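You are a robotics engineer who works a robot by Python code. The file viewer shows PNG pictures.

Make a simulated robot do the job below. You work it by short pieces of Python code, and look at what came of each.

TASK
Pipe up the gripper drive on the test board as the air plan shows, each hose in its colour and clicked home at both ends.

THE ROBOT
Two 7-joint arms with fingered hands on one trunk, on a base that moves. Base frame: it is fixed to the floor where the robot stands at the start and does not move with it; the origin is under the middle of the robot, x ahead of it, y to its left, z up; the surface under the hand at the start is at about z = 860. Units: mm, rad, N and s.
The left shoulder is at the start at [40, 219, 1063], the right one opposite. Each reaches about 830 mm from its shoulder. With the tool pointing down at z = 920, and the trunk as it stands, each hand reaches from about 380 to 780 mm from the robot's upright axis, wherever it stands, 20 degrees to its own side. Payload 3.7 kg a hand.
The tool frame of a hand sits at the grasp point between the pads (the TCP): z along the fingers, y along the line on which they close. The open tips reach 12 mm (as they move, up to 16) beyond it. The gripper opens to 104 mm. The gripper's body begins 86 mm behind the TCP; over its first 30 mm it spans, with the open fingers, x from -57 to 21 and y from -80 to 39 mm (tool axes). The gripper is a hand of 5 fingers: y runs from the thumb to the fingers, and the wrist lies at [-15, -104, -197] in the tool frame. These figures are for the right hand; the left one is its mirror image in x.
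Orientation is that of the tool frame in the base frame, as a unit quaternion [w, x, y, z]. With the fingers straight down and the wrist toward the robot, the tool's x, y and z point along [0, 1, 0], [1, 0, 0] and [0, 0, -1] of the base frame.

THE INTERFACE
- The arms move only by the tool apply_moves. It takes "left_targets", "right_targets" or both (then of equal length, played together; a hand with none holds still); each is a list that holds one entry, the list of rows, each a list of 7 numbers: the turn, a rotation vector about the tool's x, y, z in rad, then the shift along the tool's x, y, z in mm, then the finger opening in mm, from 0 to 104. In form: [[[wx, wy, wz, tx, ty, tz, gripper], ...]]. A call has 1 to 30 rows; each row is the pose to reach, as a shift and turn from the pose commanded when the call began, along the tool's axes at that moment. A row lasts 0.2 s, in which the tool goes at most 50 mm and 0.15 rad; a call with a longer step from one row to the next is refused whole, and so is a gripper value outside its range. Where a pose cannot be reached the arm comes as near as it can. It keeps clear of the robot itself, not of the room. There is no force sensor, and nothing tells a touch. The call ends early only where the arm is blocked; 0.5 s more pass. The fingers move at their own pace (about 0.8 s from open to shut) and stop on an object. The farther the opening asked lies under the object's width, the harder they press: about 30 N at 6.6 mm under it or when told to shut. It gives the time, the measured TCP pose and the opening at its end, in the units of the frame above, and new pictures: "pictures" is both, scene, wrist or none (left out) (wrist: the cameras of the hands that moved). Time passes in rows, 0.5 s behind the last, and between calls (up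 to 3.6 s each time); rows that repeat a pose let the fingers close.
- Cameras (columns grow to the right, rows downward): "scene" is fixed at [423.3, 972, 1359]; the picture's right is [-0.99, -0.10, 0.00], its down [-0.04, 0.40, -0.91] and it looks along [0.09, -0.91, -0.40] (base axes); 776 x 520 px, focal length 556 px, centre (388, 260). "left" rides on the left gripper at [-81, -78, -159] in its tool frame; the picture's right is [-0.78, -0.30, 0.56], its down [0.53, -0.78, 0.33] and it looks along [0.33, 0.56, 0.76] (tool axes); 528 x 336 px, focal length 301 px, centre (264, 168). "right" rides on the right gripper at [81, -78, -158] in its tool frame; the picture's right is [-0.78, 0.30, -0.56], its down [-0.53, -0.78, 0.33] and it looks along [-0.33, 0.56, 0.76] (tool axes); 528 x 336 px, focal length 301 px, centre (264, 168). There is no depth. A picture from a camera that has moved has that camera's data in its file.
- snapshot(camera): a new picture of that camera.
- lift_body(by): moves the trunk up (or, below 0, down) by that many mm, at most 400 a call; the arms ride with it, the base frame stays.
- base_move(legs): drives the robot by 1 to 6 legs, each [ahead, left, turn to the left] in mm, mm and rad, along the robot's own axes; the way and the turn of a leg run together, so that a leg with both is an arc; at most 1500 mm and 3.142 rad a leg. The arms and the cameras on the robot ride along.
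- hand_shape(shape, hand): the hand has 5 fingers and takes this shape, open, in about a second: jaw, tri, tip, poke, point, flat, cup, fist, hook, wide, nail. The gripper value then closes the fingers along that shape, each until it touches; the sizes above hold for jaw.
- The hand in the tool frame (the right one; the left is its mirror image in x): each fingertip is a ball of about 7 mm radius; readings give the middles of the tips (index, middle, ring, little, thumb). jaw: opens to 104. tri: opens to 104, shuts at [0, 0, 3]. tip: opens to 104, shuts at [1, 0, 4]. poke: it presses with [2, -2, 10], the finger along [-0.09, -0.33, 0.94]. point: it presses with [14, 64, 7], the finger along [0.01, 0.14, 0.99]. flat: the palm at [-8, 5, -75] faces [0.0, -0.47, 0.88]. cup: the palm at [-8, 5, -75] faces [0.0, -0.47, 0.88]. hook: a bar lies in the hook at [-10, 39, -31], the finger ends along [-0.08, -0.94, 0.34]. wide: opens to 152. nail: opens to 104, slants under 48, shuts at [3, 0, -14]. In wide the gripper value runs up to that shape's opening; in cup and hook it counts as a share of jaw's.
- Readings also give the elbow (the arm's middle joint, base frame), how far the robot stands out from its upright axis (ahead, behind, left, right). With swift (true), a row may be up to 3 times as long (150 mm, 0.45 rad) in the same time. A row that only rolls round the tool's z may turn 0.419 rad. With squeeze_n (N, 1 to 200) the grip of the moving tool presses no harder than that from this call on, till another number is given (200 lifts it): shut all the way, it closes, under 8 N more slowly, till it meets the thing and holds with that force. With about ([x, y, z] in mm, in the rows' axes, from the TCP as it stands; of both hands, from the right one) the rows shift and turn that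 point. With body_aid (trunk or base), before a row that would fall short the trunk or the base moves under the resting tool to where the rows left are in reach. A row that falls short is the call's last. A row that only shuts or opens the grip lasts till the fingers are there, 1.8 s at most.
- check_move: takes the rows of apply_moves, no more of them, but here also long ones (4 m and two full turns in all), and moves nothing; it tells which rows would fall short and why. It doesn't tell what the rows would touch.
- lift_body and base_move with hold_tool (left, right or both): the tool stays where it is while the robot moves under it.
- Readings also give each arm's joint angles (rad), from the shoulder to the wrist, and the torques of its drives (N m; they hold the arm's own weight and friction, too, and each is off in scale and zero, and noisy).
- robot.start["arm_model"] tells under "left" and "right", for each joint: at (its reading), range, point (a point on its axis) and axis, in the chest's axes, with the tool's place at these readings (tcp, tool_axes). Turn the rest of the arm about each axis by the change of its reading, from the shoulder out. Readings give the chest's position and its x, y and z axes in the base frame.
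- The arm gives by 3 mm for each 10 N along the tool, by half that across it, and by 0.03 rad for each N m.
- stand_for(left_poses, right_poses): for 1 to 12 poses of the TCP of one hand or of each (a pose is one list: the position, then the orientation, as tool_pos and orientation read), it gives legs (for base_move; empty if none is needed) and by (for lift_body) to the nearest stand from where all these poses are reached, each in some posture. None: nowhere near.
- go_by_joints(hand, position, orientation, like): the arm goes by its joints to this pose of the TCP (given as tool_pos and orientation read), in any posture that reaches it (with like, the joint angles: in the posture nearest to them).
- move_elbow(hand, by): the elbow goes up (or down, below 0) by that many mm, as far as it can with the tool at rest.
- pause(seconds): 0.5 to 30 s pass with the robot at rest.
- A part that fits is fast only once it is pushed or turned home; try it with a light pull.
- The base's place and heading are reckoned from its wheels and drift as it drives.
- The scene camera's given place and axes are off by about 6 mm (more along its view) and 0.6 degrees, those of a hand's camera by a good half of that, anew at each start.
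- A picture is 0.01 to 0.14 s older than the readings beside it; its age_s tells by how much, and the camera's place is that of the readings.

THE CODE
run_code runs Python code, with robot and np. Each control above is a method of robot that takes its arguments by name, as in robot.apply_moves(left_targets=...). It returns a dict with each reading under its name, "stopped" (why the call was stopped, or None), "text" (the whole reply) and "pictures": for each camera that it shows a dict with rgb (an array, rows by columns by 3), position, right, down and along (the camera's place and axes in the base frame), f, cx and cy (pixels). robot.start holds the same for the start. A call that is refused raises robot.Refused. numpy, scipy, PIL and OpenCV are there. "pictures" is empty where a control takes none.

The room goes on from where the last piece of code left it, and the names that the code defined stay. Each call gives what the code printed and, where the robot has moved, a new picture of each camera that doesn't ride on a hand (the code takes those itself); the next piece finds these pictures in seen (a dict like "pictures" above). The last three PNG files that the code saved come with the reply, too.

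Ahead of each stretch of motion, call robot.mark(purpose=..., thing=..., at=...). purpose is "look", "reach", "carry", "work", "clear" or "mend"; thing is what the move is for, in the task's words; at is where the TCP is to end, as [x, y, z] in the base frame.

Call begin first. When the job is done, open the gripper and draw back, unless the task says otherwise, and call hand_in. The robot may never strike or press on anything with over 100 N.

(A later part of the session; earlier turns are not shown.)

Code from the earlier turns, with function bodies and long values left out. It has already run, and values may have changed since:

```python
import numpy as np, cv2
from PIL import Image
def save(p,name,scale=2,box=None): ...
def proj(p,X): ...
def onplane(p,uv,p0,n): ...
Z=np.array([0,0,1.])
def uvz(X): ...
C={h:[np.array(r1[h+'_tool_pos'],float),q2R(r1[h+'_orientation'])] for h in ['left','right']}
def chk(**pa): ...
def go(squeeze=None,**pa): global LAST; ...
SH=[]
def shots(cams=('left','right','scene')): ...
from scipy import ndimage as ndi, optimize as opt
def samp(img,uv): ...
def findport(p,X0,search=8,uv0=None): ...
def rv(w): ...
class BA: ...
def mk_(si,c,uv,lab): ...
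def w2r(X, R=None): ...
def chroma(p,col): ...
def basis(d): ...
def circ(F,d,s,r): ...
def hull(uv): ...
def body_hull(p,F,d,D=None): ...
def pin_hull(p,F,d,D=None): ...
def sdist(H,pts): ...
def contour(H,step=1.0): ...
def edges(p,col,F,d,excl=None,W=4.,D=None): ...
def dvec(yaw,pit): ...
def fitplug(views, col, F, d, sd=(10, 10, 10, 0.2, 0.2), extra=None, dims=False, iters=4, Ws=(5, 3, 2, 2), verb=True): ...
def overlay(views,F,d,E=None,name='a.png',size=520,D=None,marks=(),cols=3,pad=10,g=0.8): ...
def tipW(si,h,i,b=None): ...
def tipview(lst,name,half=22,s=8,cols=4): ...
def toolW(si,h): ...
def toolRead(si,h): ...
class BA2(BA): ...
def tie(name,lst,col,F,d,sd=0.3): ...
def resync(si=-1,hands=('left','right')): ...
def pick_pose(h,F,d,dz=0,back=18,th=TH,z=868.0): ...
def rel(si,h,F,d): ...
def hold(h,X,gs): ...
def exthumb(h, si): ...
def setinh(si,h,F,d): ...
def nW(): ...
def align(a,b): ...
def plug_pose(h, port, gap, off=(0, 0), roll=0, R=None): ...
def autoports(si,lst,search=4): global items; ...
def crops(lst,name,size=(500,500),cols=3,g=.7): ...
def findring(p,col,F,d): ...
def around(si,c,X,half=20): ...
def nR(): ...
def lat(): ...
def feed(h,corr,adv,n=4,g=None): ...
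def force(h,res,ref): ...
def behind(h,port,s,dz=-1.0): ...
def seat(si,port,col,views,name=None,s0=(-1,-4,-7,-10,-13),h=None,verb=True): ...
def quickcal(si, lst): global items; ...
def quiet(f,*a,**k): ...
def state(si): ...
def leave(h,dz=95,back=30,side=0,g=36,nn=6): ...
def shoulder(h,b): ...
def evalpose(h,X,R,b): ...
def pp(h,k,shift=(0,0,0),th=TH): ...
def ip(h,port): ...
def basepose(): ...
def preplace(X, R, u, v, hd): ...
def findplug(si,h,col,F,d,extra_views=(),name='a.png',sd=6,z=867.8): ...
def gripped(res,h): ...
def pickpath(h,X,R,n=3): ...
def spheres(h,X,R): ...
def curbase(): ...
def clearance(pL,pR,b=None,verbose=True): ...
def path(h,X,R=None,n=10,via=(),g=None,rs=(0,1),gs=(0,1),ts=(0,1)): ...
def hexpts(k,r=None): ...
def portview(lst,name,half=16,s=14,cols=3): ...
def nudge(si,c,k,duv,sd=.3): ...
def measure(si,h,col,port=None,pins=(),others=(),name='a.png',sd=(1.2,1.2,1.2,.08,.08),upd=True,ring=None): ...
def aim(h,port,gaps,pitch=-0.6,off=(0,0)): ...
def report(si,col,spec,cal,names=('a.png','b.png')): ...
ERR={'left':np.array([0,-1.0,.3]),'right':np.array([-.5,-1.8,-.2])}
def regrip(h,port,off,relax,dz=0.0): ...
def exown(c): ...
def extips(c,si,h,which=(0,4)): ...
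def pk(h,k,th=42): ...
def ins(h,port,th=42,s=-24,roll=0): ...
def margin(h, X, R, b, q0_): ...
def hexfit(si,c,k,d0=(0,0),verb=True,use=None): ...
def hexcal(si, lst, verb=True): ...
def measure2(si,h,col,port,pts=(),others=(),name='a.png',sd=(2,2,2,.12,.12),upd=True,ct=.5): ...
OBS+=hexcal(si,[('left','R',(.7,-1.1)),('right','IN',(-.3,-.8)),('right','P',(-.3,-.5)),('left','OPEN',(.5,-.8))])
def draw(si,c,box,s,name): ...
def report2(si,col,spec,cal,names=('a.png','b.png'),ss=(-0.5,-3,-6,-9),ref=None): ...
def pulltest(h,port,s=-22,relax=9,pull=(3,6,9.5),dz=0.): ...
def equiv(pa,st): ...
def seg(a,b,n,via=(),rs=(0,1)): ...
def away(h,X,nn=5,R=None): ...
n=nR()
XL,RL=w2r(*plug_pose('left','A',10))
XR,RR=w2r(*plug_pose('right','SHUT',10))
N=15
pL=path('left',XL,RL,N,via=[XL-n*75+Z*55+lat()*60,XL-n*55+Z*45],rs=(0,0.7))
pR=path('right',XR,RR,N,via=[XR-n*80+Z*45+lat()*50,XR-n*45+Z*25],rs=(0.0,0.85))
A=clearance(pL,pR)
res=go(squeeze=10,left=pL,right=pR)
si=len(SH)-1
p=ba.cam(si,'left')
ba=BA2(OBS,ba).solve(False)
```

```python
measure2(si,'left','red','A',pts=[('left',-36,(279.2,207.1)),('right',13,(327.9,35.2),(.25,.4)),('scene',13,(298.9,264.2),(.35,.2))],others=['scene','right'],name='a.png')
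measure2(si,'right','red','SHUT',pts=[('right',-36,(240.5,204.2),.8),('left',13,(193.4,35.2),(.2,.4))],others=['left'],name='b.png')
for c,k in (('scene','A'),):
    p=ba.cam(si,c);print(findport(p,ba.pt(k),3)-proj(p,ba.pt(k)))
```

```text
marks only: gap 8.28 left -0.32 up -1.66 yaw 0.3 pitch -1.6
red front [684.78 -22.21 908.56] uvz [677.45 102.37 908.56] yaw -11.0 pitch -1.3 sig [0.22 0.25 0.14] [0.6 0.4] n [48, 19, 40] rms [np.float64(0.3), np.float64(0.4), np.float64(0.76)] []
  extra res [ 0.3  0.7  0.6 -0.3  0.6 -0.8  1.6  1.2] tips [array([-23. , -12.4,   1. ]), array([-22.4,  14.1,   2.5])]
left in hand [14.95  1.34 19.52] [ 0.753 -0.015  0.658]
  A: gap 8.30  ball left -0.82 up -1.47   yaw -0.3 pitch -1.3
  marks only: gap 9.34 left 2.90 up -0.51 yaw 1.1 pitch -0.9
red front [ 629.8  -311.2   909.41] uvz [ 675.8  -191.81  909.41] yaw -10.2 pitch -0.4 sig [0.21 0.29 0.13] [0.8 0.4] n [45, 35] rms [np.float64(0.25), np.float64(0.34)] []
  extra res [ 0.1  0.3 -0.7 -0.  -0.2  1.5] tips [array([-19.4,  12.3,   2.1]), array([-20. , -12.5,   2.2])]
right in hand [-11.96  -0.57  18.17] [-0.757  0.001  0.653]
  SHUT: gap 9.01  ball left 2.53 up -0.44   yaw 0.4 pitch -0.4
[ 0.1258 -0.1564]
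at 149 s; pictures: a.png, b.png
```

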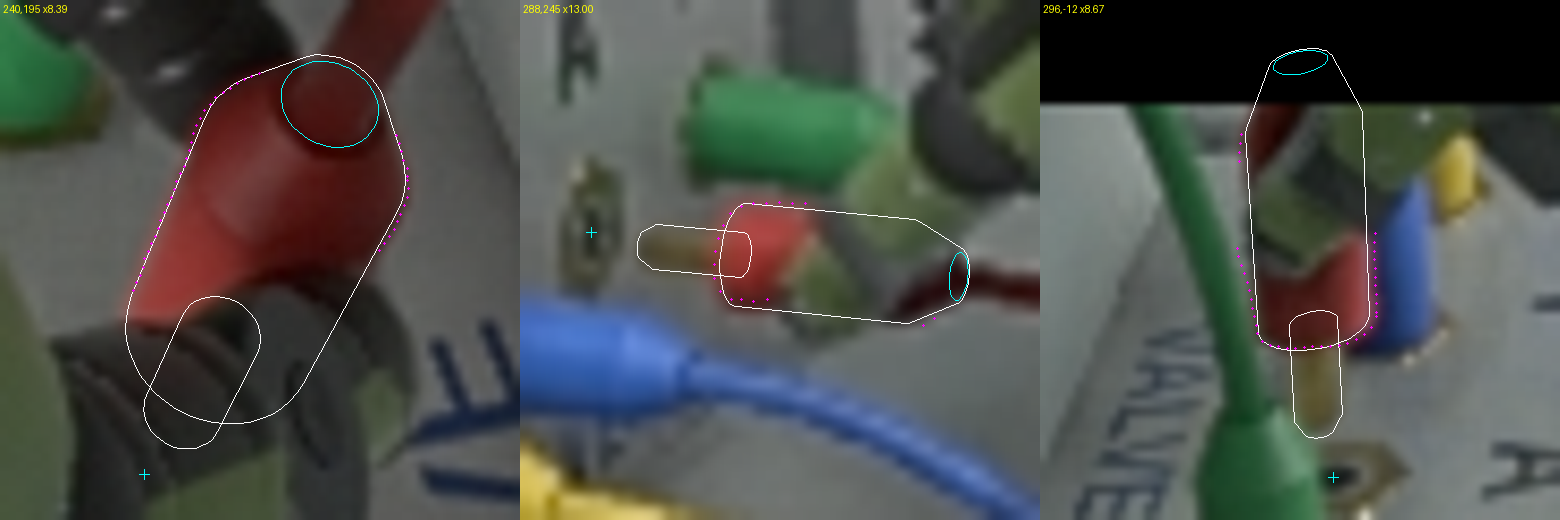

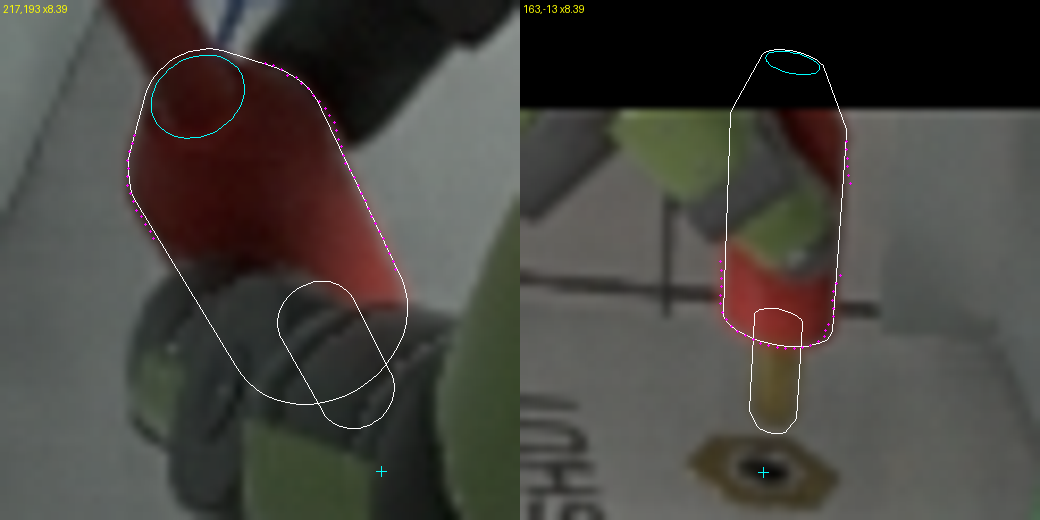

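```python
def edgev(si,c,v0,zs,ref,W=4):
    p=ba.cam(si,c);lum=p['rgb'].astype(float).mean(2)[...,None];P0=ba.pt(ref);l=np.cross(Z,nW());out=[]
    vs=np.arange(-W,W+.01,.1);prof=np.mean([samp(lum,proj(p,P0+(v0+vs)[:,None]*l+z*Z))[:,0] for z in zs],0)
    return vs+v0,prof
import PIL.ImageDraw as ID
im=Image.new('RGB',(900,600),'white');dr=ID.Draw(im)
for (s_,c),colr in zip([(51,'right'),(65,'right'),(62,'right')],['red','blue','green']):
    for zs,dy in ((np.arange(-40,-15,1.),0),(np.arange(-10,15,1.),300)):
        vs,pr=edgev(s_,c,-50,zs,'SHUT',W=10);g=np.gradient(ndi.gaussian_filter1d(pr,2)) if 'ndi' in globals() else np.gradient(pr);k=np.argmax(np.abs(g))
        print(s_,zs[0],vs[k].round(2),g[k].round(2))
        dr.line([((v+60)*45,dy+290-(q-30)*2.2) for v,q in zip(vs,pr)],fill=colr)
for v in range(-60,-39,2): dr.text(((v+60)*45,2),str(v),fill='black');dr.line([(v+60)*45,12,(v+60)*45,600],fill=(220,220,220))
im.save('a.png')
for s_ in (51,62): p=ba.cam(s_,'right');u=findport(p,ba.pt('SHUT'),5);X=onplane(p,u,ba.pt('SHUT'),nW())-ba.pt('SHUT');print(s_,'port seen at',(X@np.cross(Z,nW())).round(2),X[2].round(2))
crops([(51,'right',(250,30,380,110)),(65,'right',(170,256,300,336))],'b.png',size=(780,480),g=.6)
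```

```text
51 -40.0 -48.5 1.75
51 -10.0 -48.5 2.79
65 -40.0 -48.6 1.52
65 -10.0 -49.0 2.16
62 -40.0 -50.2 0.94
62 -10.0 -48.8 1.95
51 port seen at 0.02 -0.03
62 port seen at -0.75 -0.4
at 149 s; pictures: a.png, b.png
```

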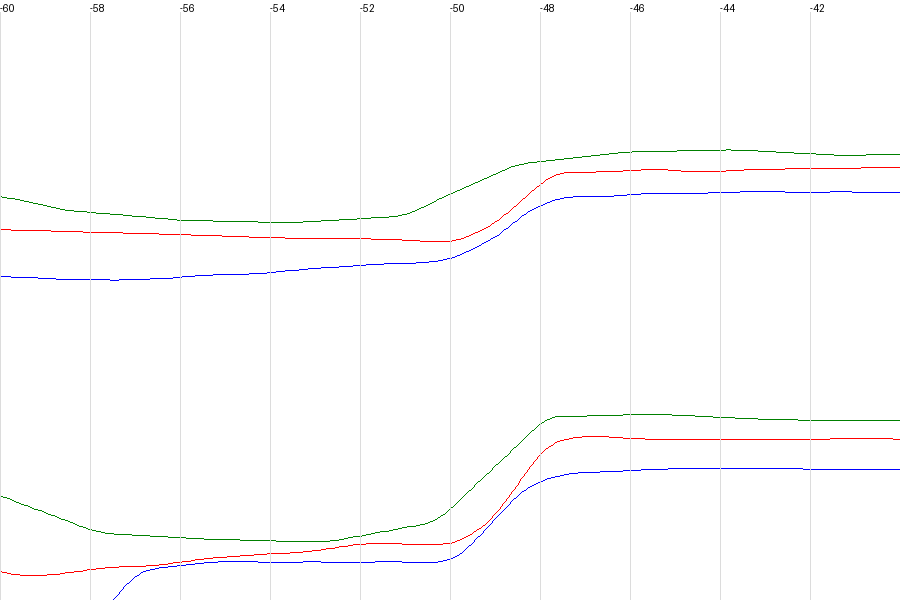

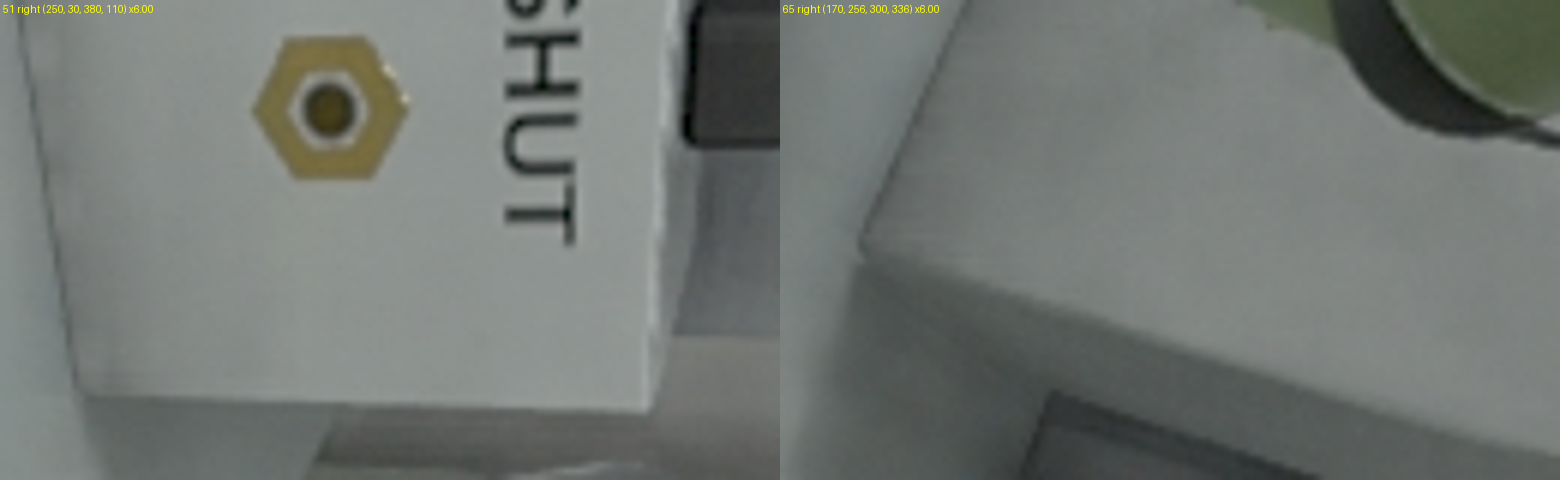

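```python
REF=SH[65]['res']
for h in ('left','right'):
    T,R=ba.tool(65,h);ERR[h]=uvz(w2r(T)-C[h][0]);print(h,ERR[h].round(1))
pL=feed('left',(0.6,1.5),13.0,5);pR=feed('right',(-2.7,0.45),13.7,5)
robot.mark(purpose='work',thing='red hose plugs into A and SHUT',at=[float(v) for v in pL[-1][0]])
res=go(squeeze=10,left=pL,right=pR)
shots();si=len(SH)-1
for h in ('left','right'): print(h,force(h,res,REF),'moved',uvz(np.array(res[h+'_tool_pos'])-REF[h+'_tool_pos']).round(1))
RC=[('left','SHUT',(0,0)),('left','OPEN',(0,0)),('left','B',(0,0)),('left','P',(0,0)),('right','OPEN',(0,0)),('right','B',(0,0))]
hexcal(si,RC)
crops([(si,'left',(245,190,305,250)),(si,'left',(168,5,218,55)),(si,'scene',(280,240,330,290)),(si,'right',(222,188,282,248)),(si,'right',(305,5,355,55))],'a.png',size=(480,480),g=.55)
measure2(si,'left','red','A',others=['scene','right'],name='b.png',sd=(1,1,1,.05,.05))
measure2(si,'right','red','SHUT',others=['left'],name='c.png',sd=(1,1,1,.05,.05))
```

```text
left [0.7 0.8 0.3]
right [0.5 2.1 0.8]
stopped: None t 151.3 base [64.8, 214.4, -0.087] chest [71.0, 211.7, 1159.5] out [642.0, 345.0, 272.0, 627.0]
left uvz [666.1 108.7 915.8] dev uvz [1.4 0.6 0.7] rot [ 0.005 -0.001  0.005] w 13.3 elbow [ 365.  440. 1117.] q [ 1.44 -0.04 -1.65  0.97  1.42 -0.53 -0.84] 
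    tips [-1.1, 14.2, 3.4] [0.0, -12.5, 2.5]
right uvz [ 667.4 -190.7  915.5] dev uvz [-1.1  1.3  0.4] rot [ 0.002  0.002 -0.003] w 13.1 elbow [ 266. -252. 1132.] q [ 1.38  1.12 -1.57  0.96  2.49 -0.96 -2.27] 
    tips [0.9, 11.8, 3.6] [1.3, -13.2, 3.1]
shot 66
left [ 0.1 -0.1  0.9] moved [13.8  0.2  2.3]
right [ 0.9 -0.9  0.5] moved [12.4 -2.6  0.6]
66 left SHUT shift [0.2  0.36] sd [0.17 0.11] edges {0: 3, 1: 7, 2: 5, 3: 3, 5: 4} res 0.18
66 left OPEN shift [-0.27  0.3 ] sd [0.13 0.12] edges {0: 5, 1: 6, 2: 8, 3: 5, 5: 1} res 0.28
66 left B shift [-0.02  0.17] sd [0.14 0.12] edges {1: 7, 2: 11, 3: 5} res 0.41
66 left P shift [-0.12  0.36] sd [0.1  0.09] edges {0: 5, 1: 14, 2: 13, 3: 4, 4: 2} res 0.23
66 right OPEN shift [-0.14 -0.23] sd [0.11 0.1 ] edges {0: 2, 2: 6, 3: 9, 4: 9, 5: 6} res 0.23
66 right B shift [ 0.32 -0.57] sd [0.17 0.17] edges {0: 2, 2: 3, 3: 5, 5: 3} res 0.33
right corr [ 0.3969  0.1062  0.0803 -0.0013  0.0002 -0.0011] res [ 0.9 -0.5 -1.1  0.8]
left corr [-0.0924 -0.1064 -0.1188 -0.0004  0.0001 -0.0009] res [-1.1 -0.2  1.5 -0.2 -0.5  0.5 -0.1 -0.2]
red front [697.05 -24.24 910.52] uvz [689.89 102.59 910.52] yaw -10.5 pitch 0.7 sig [0.26 0.34 0.24] [1.  0.7] n [49, 20, 38] rms [np.float64(0.3), np.float64(0.39), np.float64(0.84)] []
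  extra res [1.  1.1] tips [array([-22.5, -12.7,   0.9]), array([-21.6,  13.8,   2.3])]
left in hand [15.13  0.82 18.42] [ 0.775 -0.025  0.632]
  A: gap -4.14  ball left -0.44 up 0.93   yaw 0.2 pitch 0.7
red front [ 642.1  -315.94  910.51] uvz [ 688.75 -194.24  910.51] yaw -9.8 pitch 1.6 sig [0.22 0.31 0.22] [0.9 0.7] n [47, 34] rms [np.float64(0.27), np.float64(0.26)] []
  extra res [-0.3  1.5] tips [array([-19.2,  12.2,   2.2]), array([-20. , -12.6,   2.3])]
right in hand [-12.39  -0.37  17.65] [-0.78   0.008  0.625]
  SHUT: gap -3.94  ball left 0.22 up 1.14   yaw 0.8 pitch 1.6
at 151 s; pictures: scene, a.png, b.png, c.png
```

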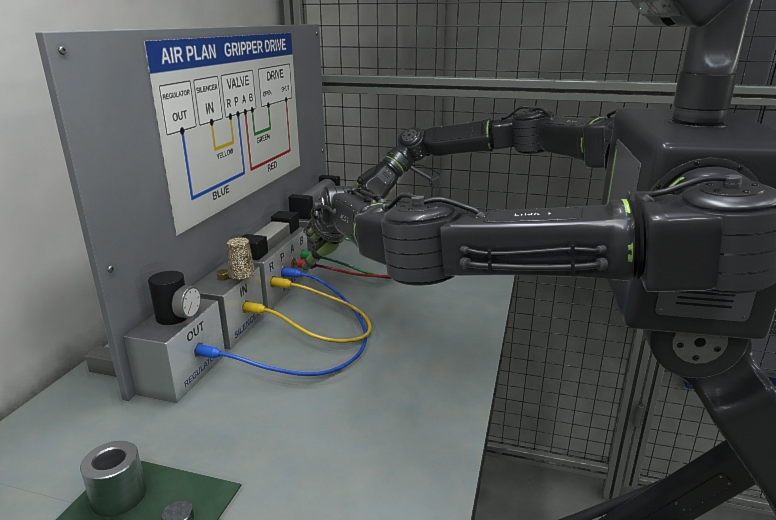

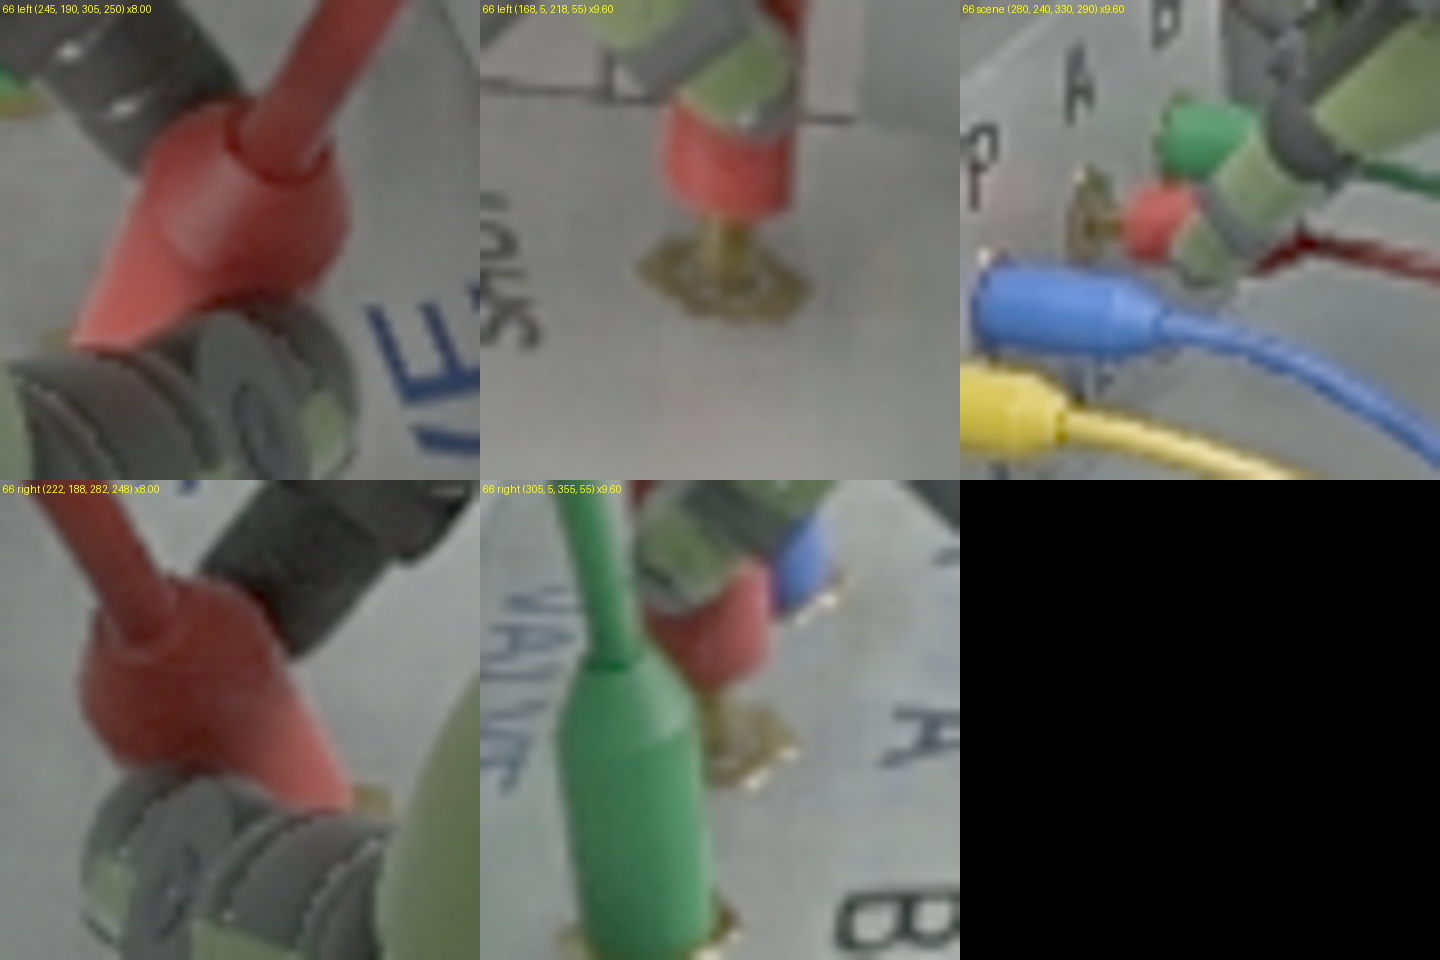

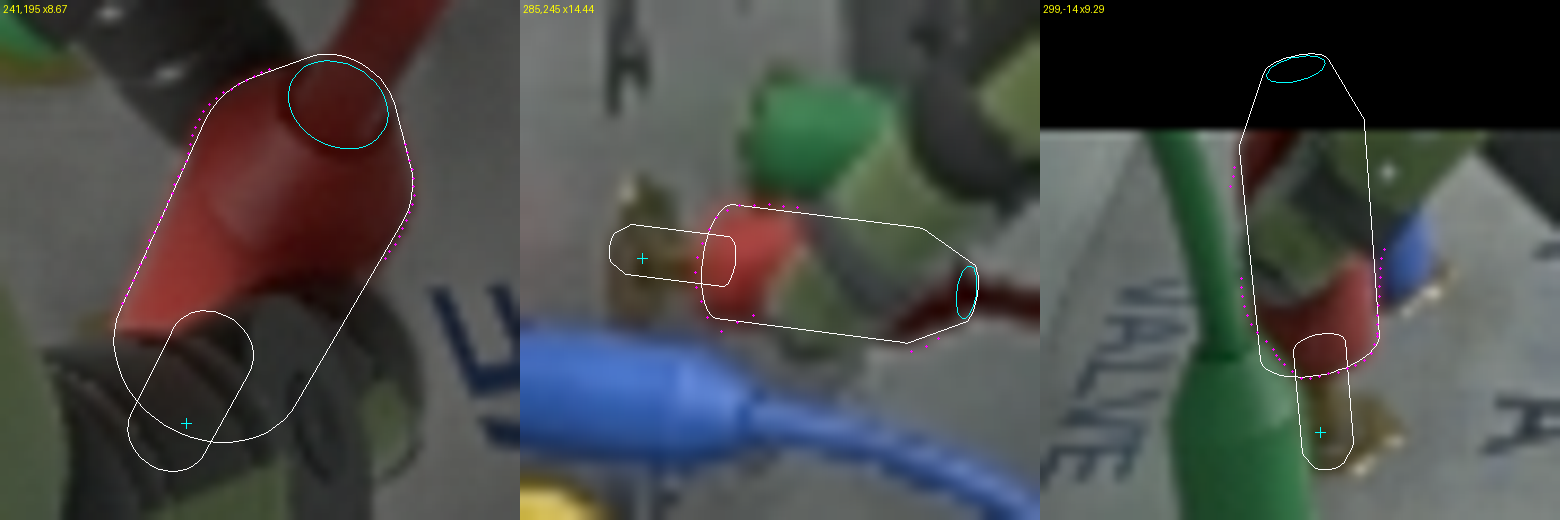

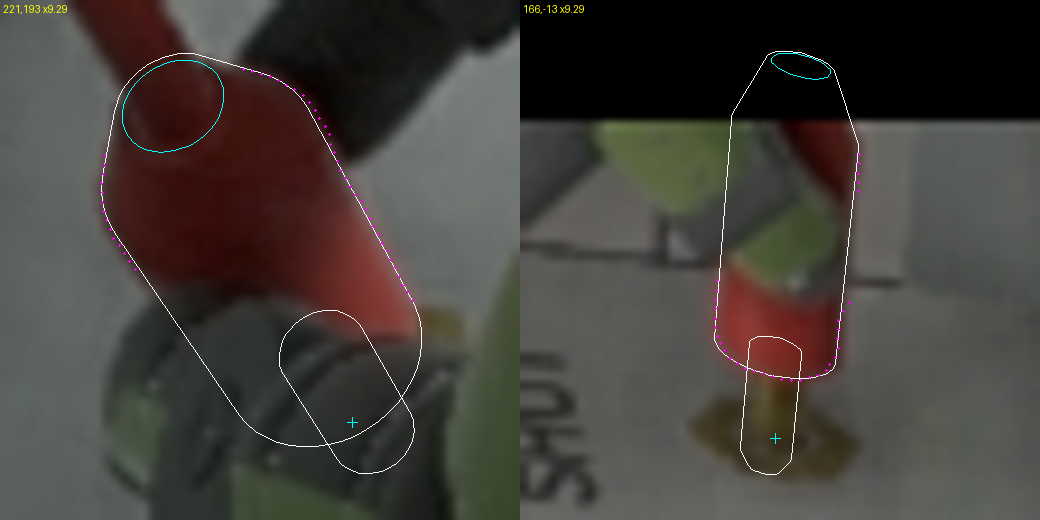

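```python
pL=feed('left',(0.2,-0.3),15.5,6);pR=feed('right',(0,0.0),16,6)
res=go(squeeze=10,left=pL,right=pR)
shots();si=len(SH)-1
RS=[('left','A',['scene','right']),('right','SHUT',['left'])]
out=report2(si,'red',RS,RC,ss=(-4,-7,-10))
```

```text
stopped: None t 153.0 base [64.7, 214.5, -0.087] chest [66.9, 213.1, 1155.4] out [654.0, 349.0, 275.0, 629.0]
left uvz [677.7 107.  917. ] dev uvz [-2.5 -1.4  2.2] rot [ 0.002  0.001 -0.003] w 13.2 elbow [ 361.  425. 1109.] q [ 1.43 -0.09 -1.59  0.86  1.51 -0.56 -1.  ] 
    tips [-0.1, 12.8, 3.4] [-1.4, -10.8, 1.2]
right uvz [ 679.7 -192.1  917.5] dev uvz [-4.7 -0.1  2.4] rot [ 0.004  0.006 -0.   ] w 13.2 elbow [ 276. -240. 1122.] q [ 1.37  1.05 -1.51  0.85  2.46 -1.02 -2.27] 
    tips [2.3, 11.9, 4.3] [3.3, -12.2, 2.8]
shot 67
67 left B too few
left F [ 5.8 -0.7 -1.3] dev [-2.5 -1.4  2.2] gap 23.6
   A: front 5.40 mm off the face, yaw 0.6 pitch 2.4 n [56, 22, 23] [array([-16.3, -11.6,   4.4]), array([-17.8,  11.9,   5.3])]
right F [ 8.6 -1.5 -1.7] dev [-4.7 -0.1  2.4] gap 24.1
   SHUT: front 5.68 mm off the face, yaw 1.4 pitch 3.0 n [56, 39] [array([-15.1,  11.3,   3.5]), array([-17.2, -12.6,   4. ])]
at 153 s; pictures: scene, a.png, b.png
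```

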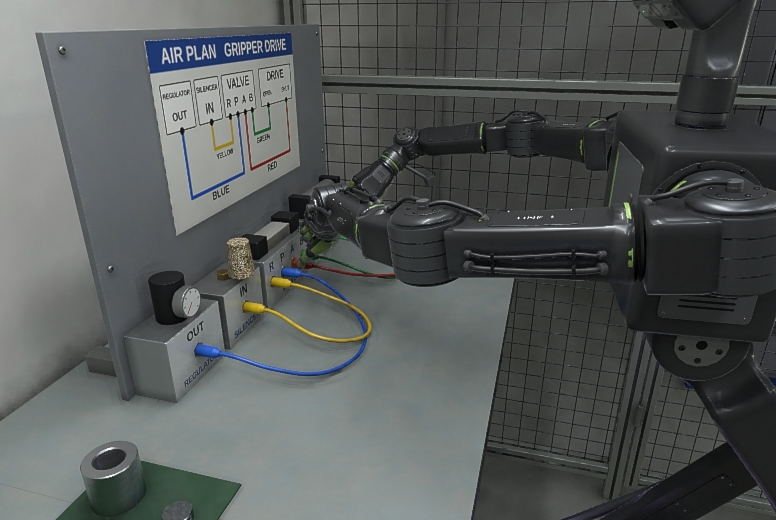

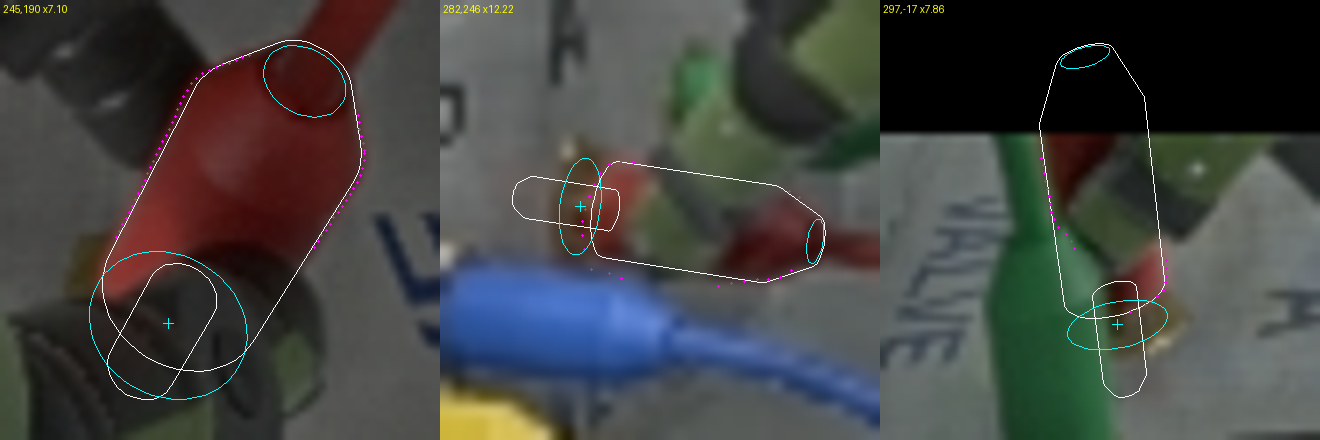

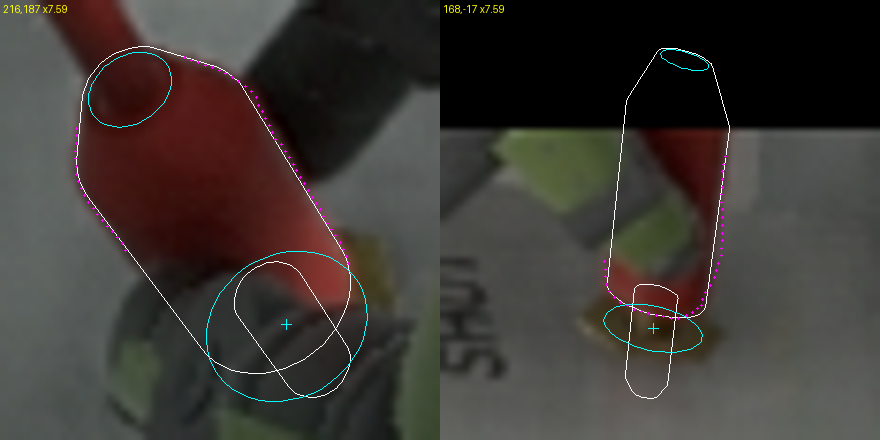

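```python
pL=regrip('left','A',5.5,7,-0.5);pR=regrip('right','SHUT',5.7,8,-0.5)
A=clearance(pL,pR,verbose=False);print(A[:,13].round(0))
robot.mark(purpose='work',thing='red hose plugs, press home',at=[float(v) for v in pL[-1][0]])
res=go(squeeze=18,left=pL,right=pR)
shots();si=len(SH)-1
out=report2(si,'red',RS,RC,ss=(-4,-6))
def tipsmid(si,spec):
    for h,port,_ in spec:
        t=(ba.tip(si,h,0)+ba.tip(si,h,4))/2-ba.pt(port);print(h,'tips mid',np.round([t@nW(),t@np.cross(Z,nW()),t[2]],1))
tipsmid(si,RS)
crops([(si,'left',(225,180,315,270)),(si,'right',(210,180,300,270)),(si,'scene',(280,235,340,295))],'c.png',size=(480,480),g=.55)
```

```text
[-241. -244. -244. -253. -261. -264. -264. -264. -264.]
stopped: None t 156.2 base [64.8, 214.4, -0.087] chest [69.0, 211.6, 1158.7] out [626.0, 346.0, 271.0, 625.0]
left uvz [649.1 105.8 912.6] dev uvz [ 0.4 -0.5  0.4] rot [ 0.003 -0.001 -0.001] w 6.9 elbow [ 362.  449. 1120.] q [ 1.46 -0.01 -1.69  1.07  1.34 -0.52 -0.7 ] 
    tips [-2.6, 8.1, 2.4] [-1.0, -8.3, 1.4]
right uvz [ 648.  -190.9  912.5] dev uvz [-1.5  0.7  0.5] rot [ 0.001  0.007 -0.003] w 0.0 elbow [ 243. -266. 1127.] q [ 1.33  1.19 -1.5   1.08  2.45 -0.93 -2.23] 
    tips [0.6, 5.9, 4.5] [-0.8, -9.1, 3.6]
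shot 68
left F [-0.5 -0.8 -0.7] dev [ 0.4 -0.5  0.4] gap 16.4
   A: front 6.13 mm off the face, yaw 2.1 pitch 0.9 n [0, 40, 67] [array([-47. ,  -6.3,  -0. ]), array([-45.4,   9.9,   1.8])]
right F [ 2.7 -1.3 -1. ] dev [-1.5  0.7  0.5] gap 15.0
   SHUT: front 6.34 mm off the face, yaw -1.4 pitch 1.0 n [0, 68] [array([-45. ,   4.8,   0.1]), array([-44. , -10. ,   1.7])]
left tips mid [-52.3  -0.2   0.1]
right tips mid [-50.9  -1.4   0.1]
at 156 s; pictures: scene, a.png, b.png, c.png
```

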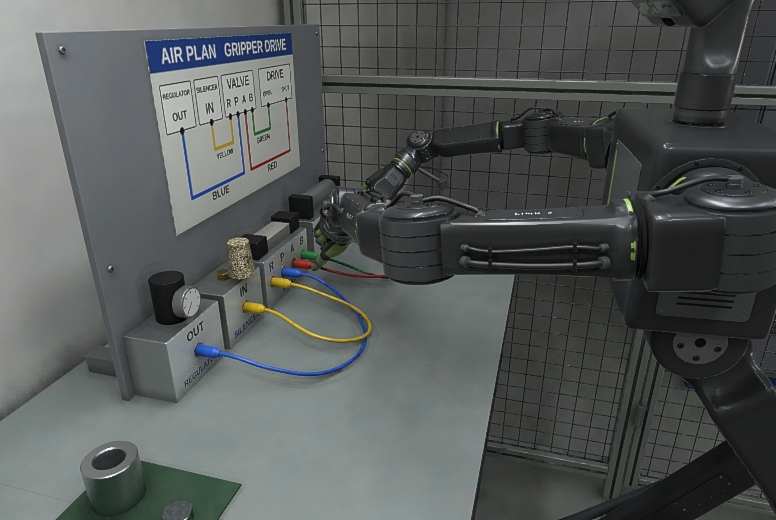

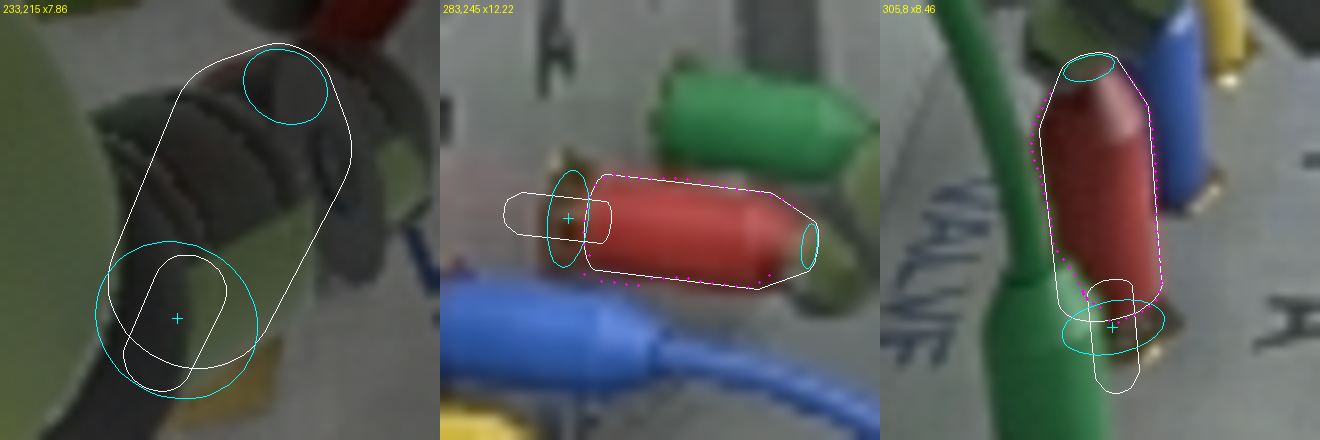

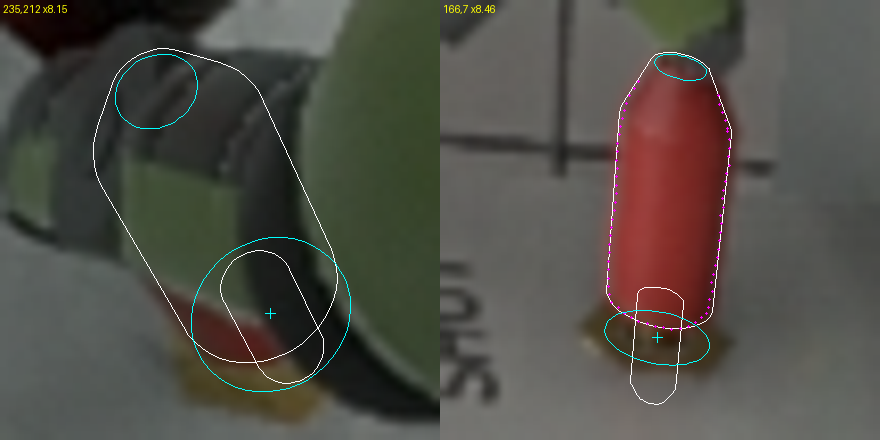

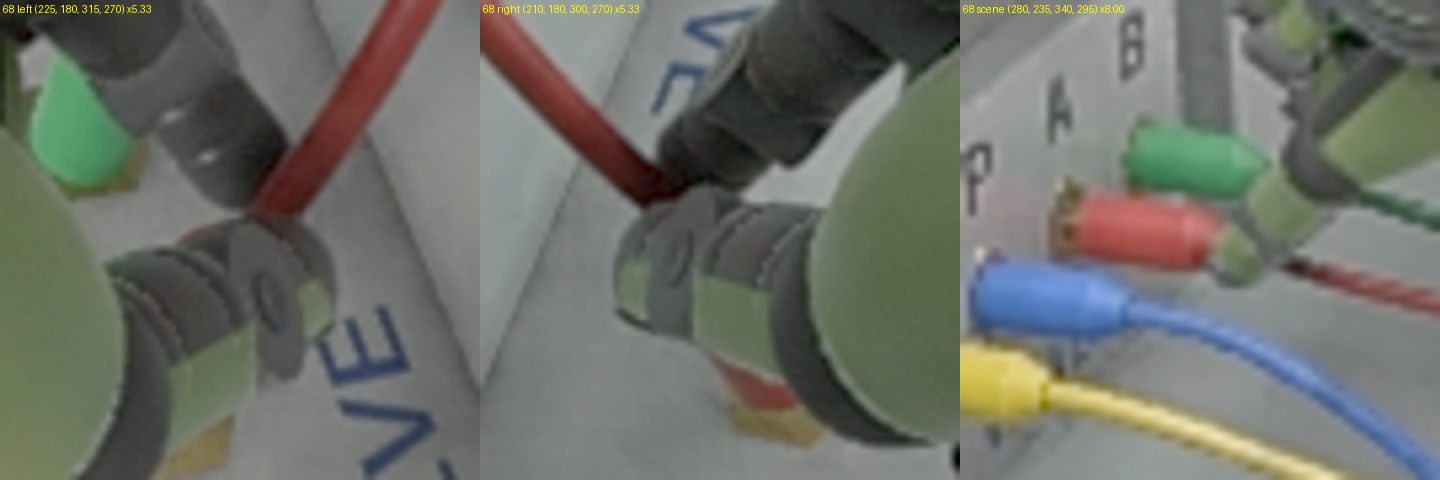

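```python
REFL=SH[68]['res']
pL=feed('left',(0.8,0.6),23.5,6);pR=feed('right',(1.8,0.6),22.5,6)
res=go(squeeze=18,left=pL,right=pR)
shots();si=len(SH)-1
out=report2(si,'red',RS,RC,ref={'left':REFL,'right':REFL},ss=(-0.3,-2,-4,-6));tipsmid(si,RS)
crops([(si,'left',(165,0,225,60)),(si,'right',(300,0,360,60)),(si,'scene',(280,235,340,295))],'c.png',size=(480,480),g=.55)
```

```text
stopped: None t 158.0 base [64.6, 214.5, -0.087] chest [61.8, 213.7, 1155.9] out [639.0, 353.0, 275.0, 625.0]
left uvz [660.9 105.3 916.9] dev uvz [-11.4  -1.8   4.1] rot [ 0.006  0.01  -0.006] w 7.7 elbow [ 364.  432. 1111.] q [ 1.42 -0.07 -1.6   0.92  1.46 -0.57 -0.92] 
    tips [-2.4, 8.8, 2.9] [-9.3, -6.4, 2.6]
right uvz [ 659.4 -189.6  914.1] dev uvz [-12.5   0.2   1.5] rot [0.004 0.015 0.002] w 0.0 elbow [ 266. -251. 1122.] q [ 1.34  1.11 -1.49  0.95  2.44 -0.99 -2.24] 
    tips [2.1, 5.8, 4.5] [0.8, -10.2, 4.4]
shot 69
left F [19.5 -3.8 -4.2] dev [-11.4  -1.8   4.1] gap 15.2
   A: front 4.92 mm off the face, yaw 4.3 pitch 0.7 n [2, 37, 51] [array([-36.7,  -8.1,   3. ]), array([-40.7,   7.5,  -1. ])]
right F [19.2  0.2  0.1] dev [-12.5   0.2   1.5] gap 16.0
   SHUT: front 0.03 mm off the face, yaw -3.0 pitch 0.3 n [2, 65] [array([-41.2,   5.7,  -0.3]), array([-39.3, -10. ,   0.6])]
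left tips mid [-43.5  -3.5   0.5]
right tips mid [-40.3  -0.1  -0. ]
at 158 s; pictures: scene, a.png, b.png, c.png
```

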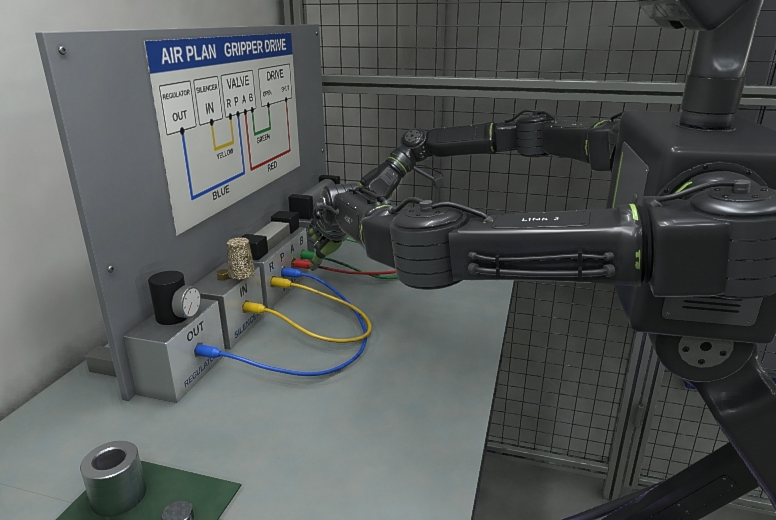

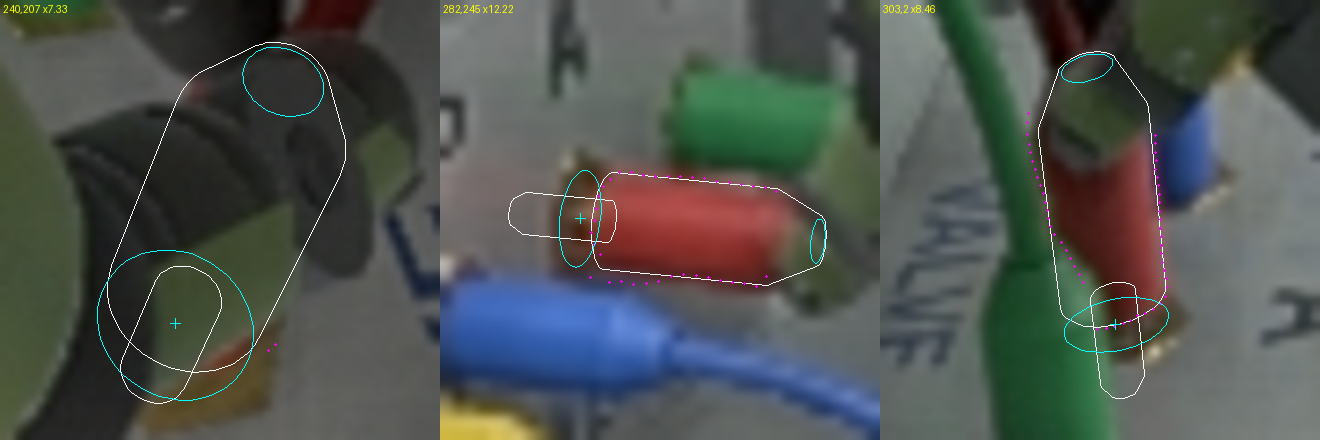

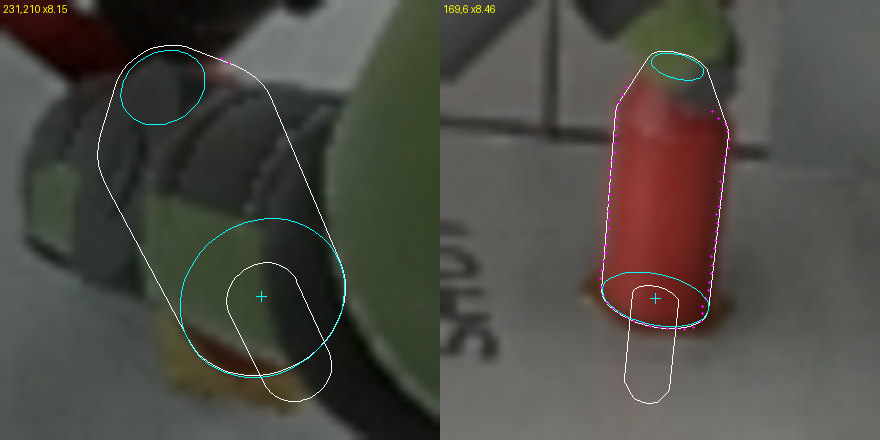

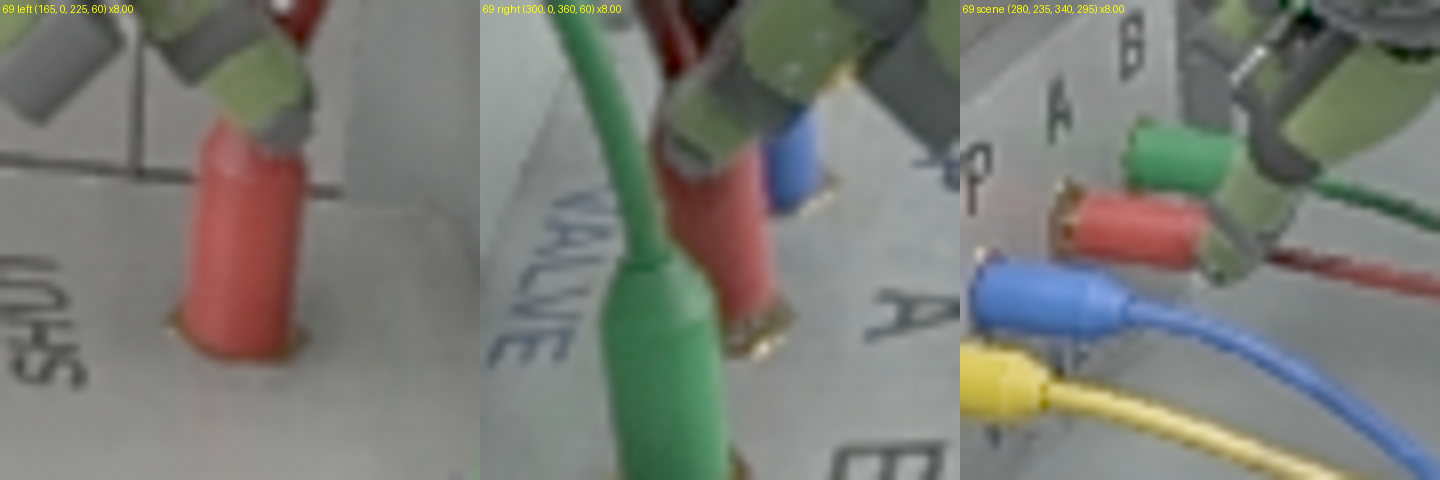

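```python
p0,R0=C['left'];n=nR()
pL=[(p0+lat()*a+Z*b+n*c,R0,0) for a,b,c in ((1.5,.5,-.5),(3,1,0),(4.3,1.3,.5),(4.5,1.3,2))]
res=go(squeeze=18,left=pL)
shots();si=len(SH)-1
out=report2(si,'red',RS,RC,ref={'left':REFL,'right':REFL},ss=(-0.3,-2,-4,-6));tipsmid(si,RS)
crops([(si,'left',(225,180,315,270)),(si,'right',(300,0,360,60)),(si,'scene',(280,235,340,295))],'c.png',size=(480,480),g=.55)
```

```text
stopped: None t 159.3 base [64.8, 214.4, -0.087] chest [60.6, 214.2, 1155.3] out [641.0, 353.0, 274.0, 625.0]
left uvz [665.3 107.2 918.7] dev uvz [-8.9 -4.4  4.6] rot [-0.     0.008 -0.008] w 7.7 elbow [ 363.  435. 1107.] q [ 1.42 -0.06 -1.58  0.92  1.47 -0.57 -0.95] 
    tips [-1.1, 10.0, 2.9] [-6.6, -8.2, 1.3]
right uvz [ 659.5 -188.7  913.6] dev uvz [-12.5   1.1   1. ] rot [ 0.006  0.016 -0.002] w 0.0 elbow [ 266. -254. 1119.] q [ 1.34  1.11 -1.49  0.95  2.44 -0.99 -2.23] 
    tips [2.1, 5.8, 4.5] [0.8, -10.2, 4.4]
shot 70
left F [15.   0.9 -3.1] dev [-8.9 -4.4  4.6] gap 18.2
   A: front 4.69 mm off the face, yaw -0.7 pitch 3.7 n [9, 32, 49] [array([-31.2, -10. ,   7.6]), array([-36.2,   8.1,   5.6])]
right F [21.1  0.1 -0.6] dev [-12.5   1.1   1. ] gap 16.0
   SHUT: front -0.35 mm off the face, yaw -2.5 pitch 0.1 n [4, 67] [array([-40.9,   5.8,  -0.6]), array([-39.2, -10. ,   0.3])]
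left tips mid [-38.7  -0.4   4.3]
right tips mid [-39.8  -0.4  -0.1]
at 159 s; pictures: scene, a.png, b.png, c.png
```

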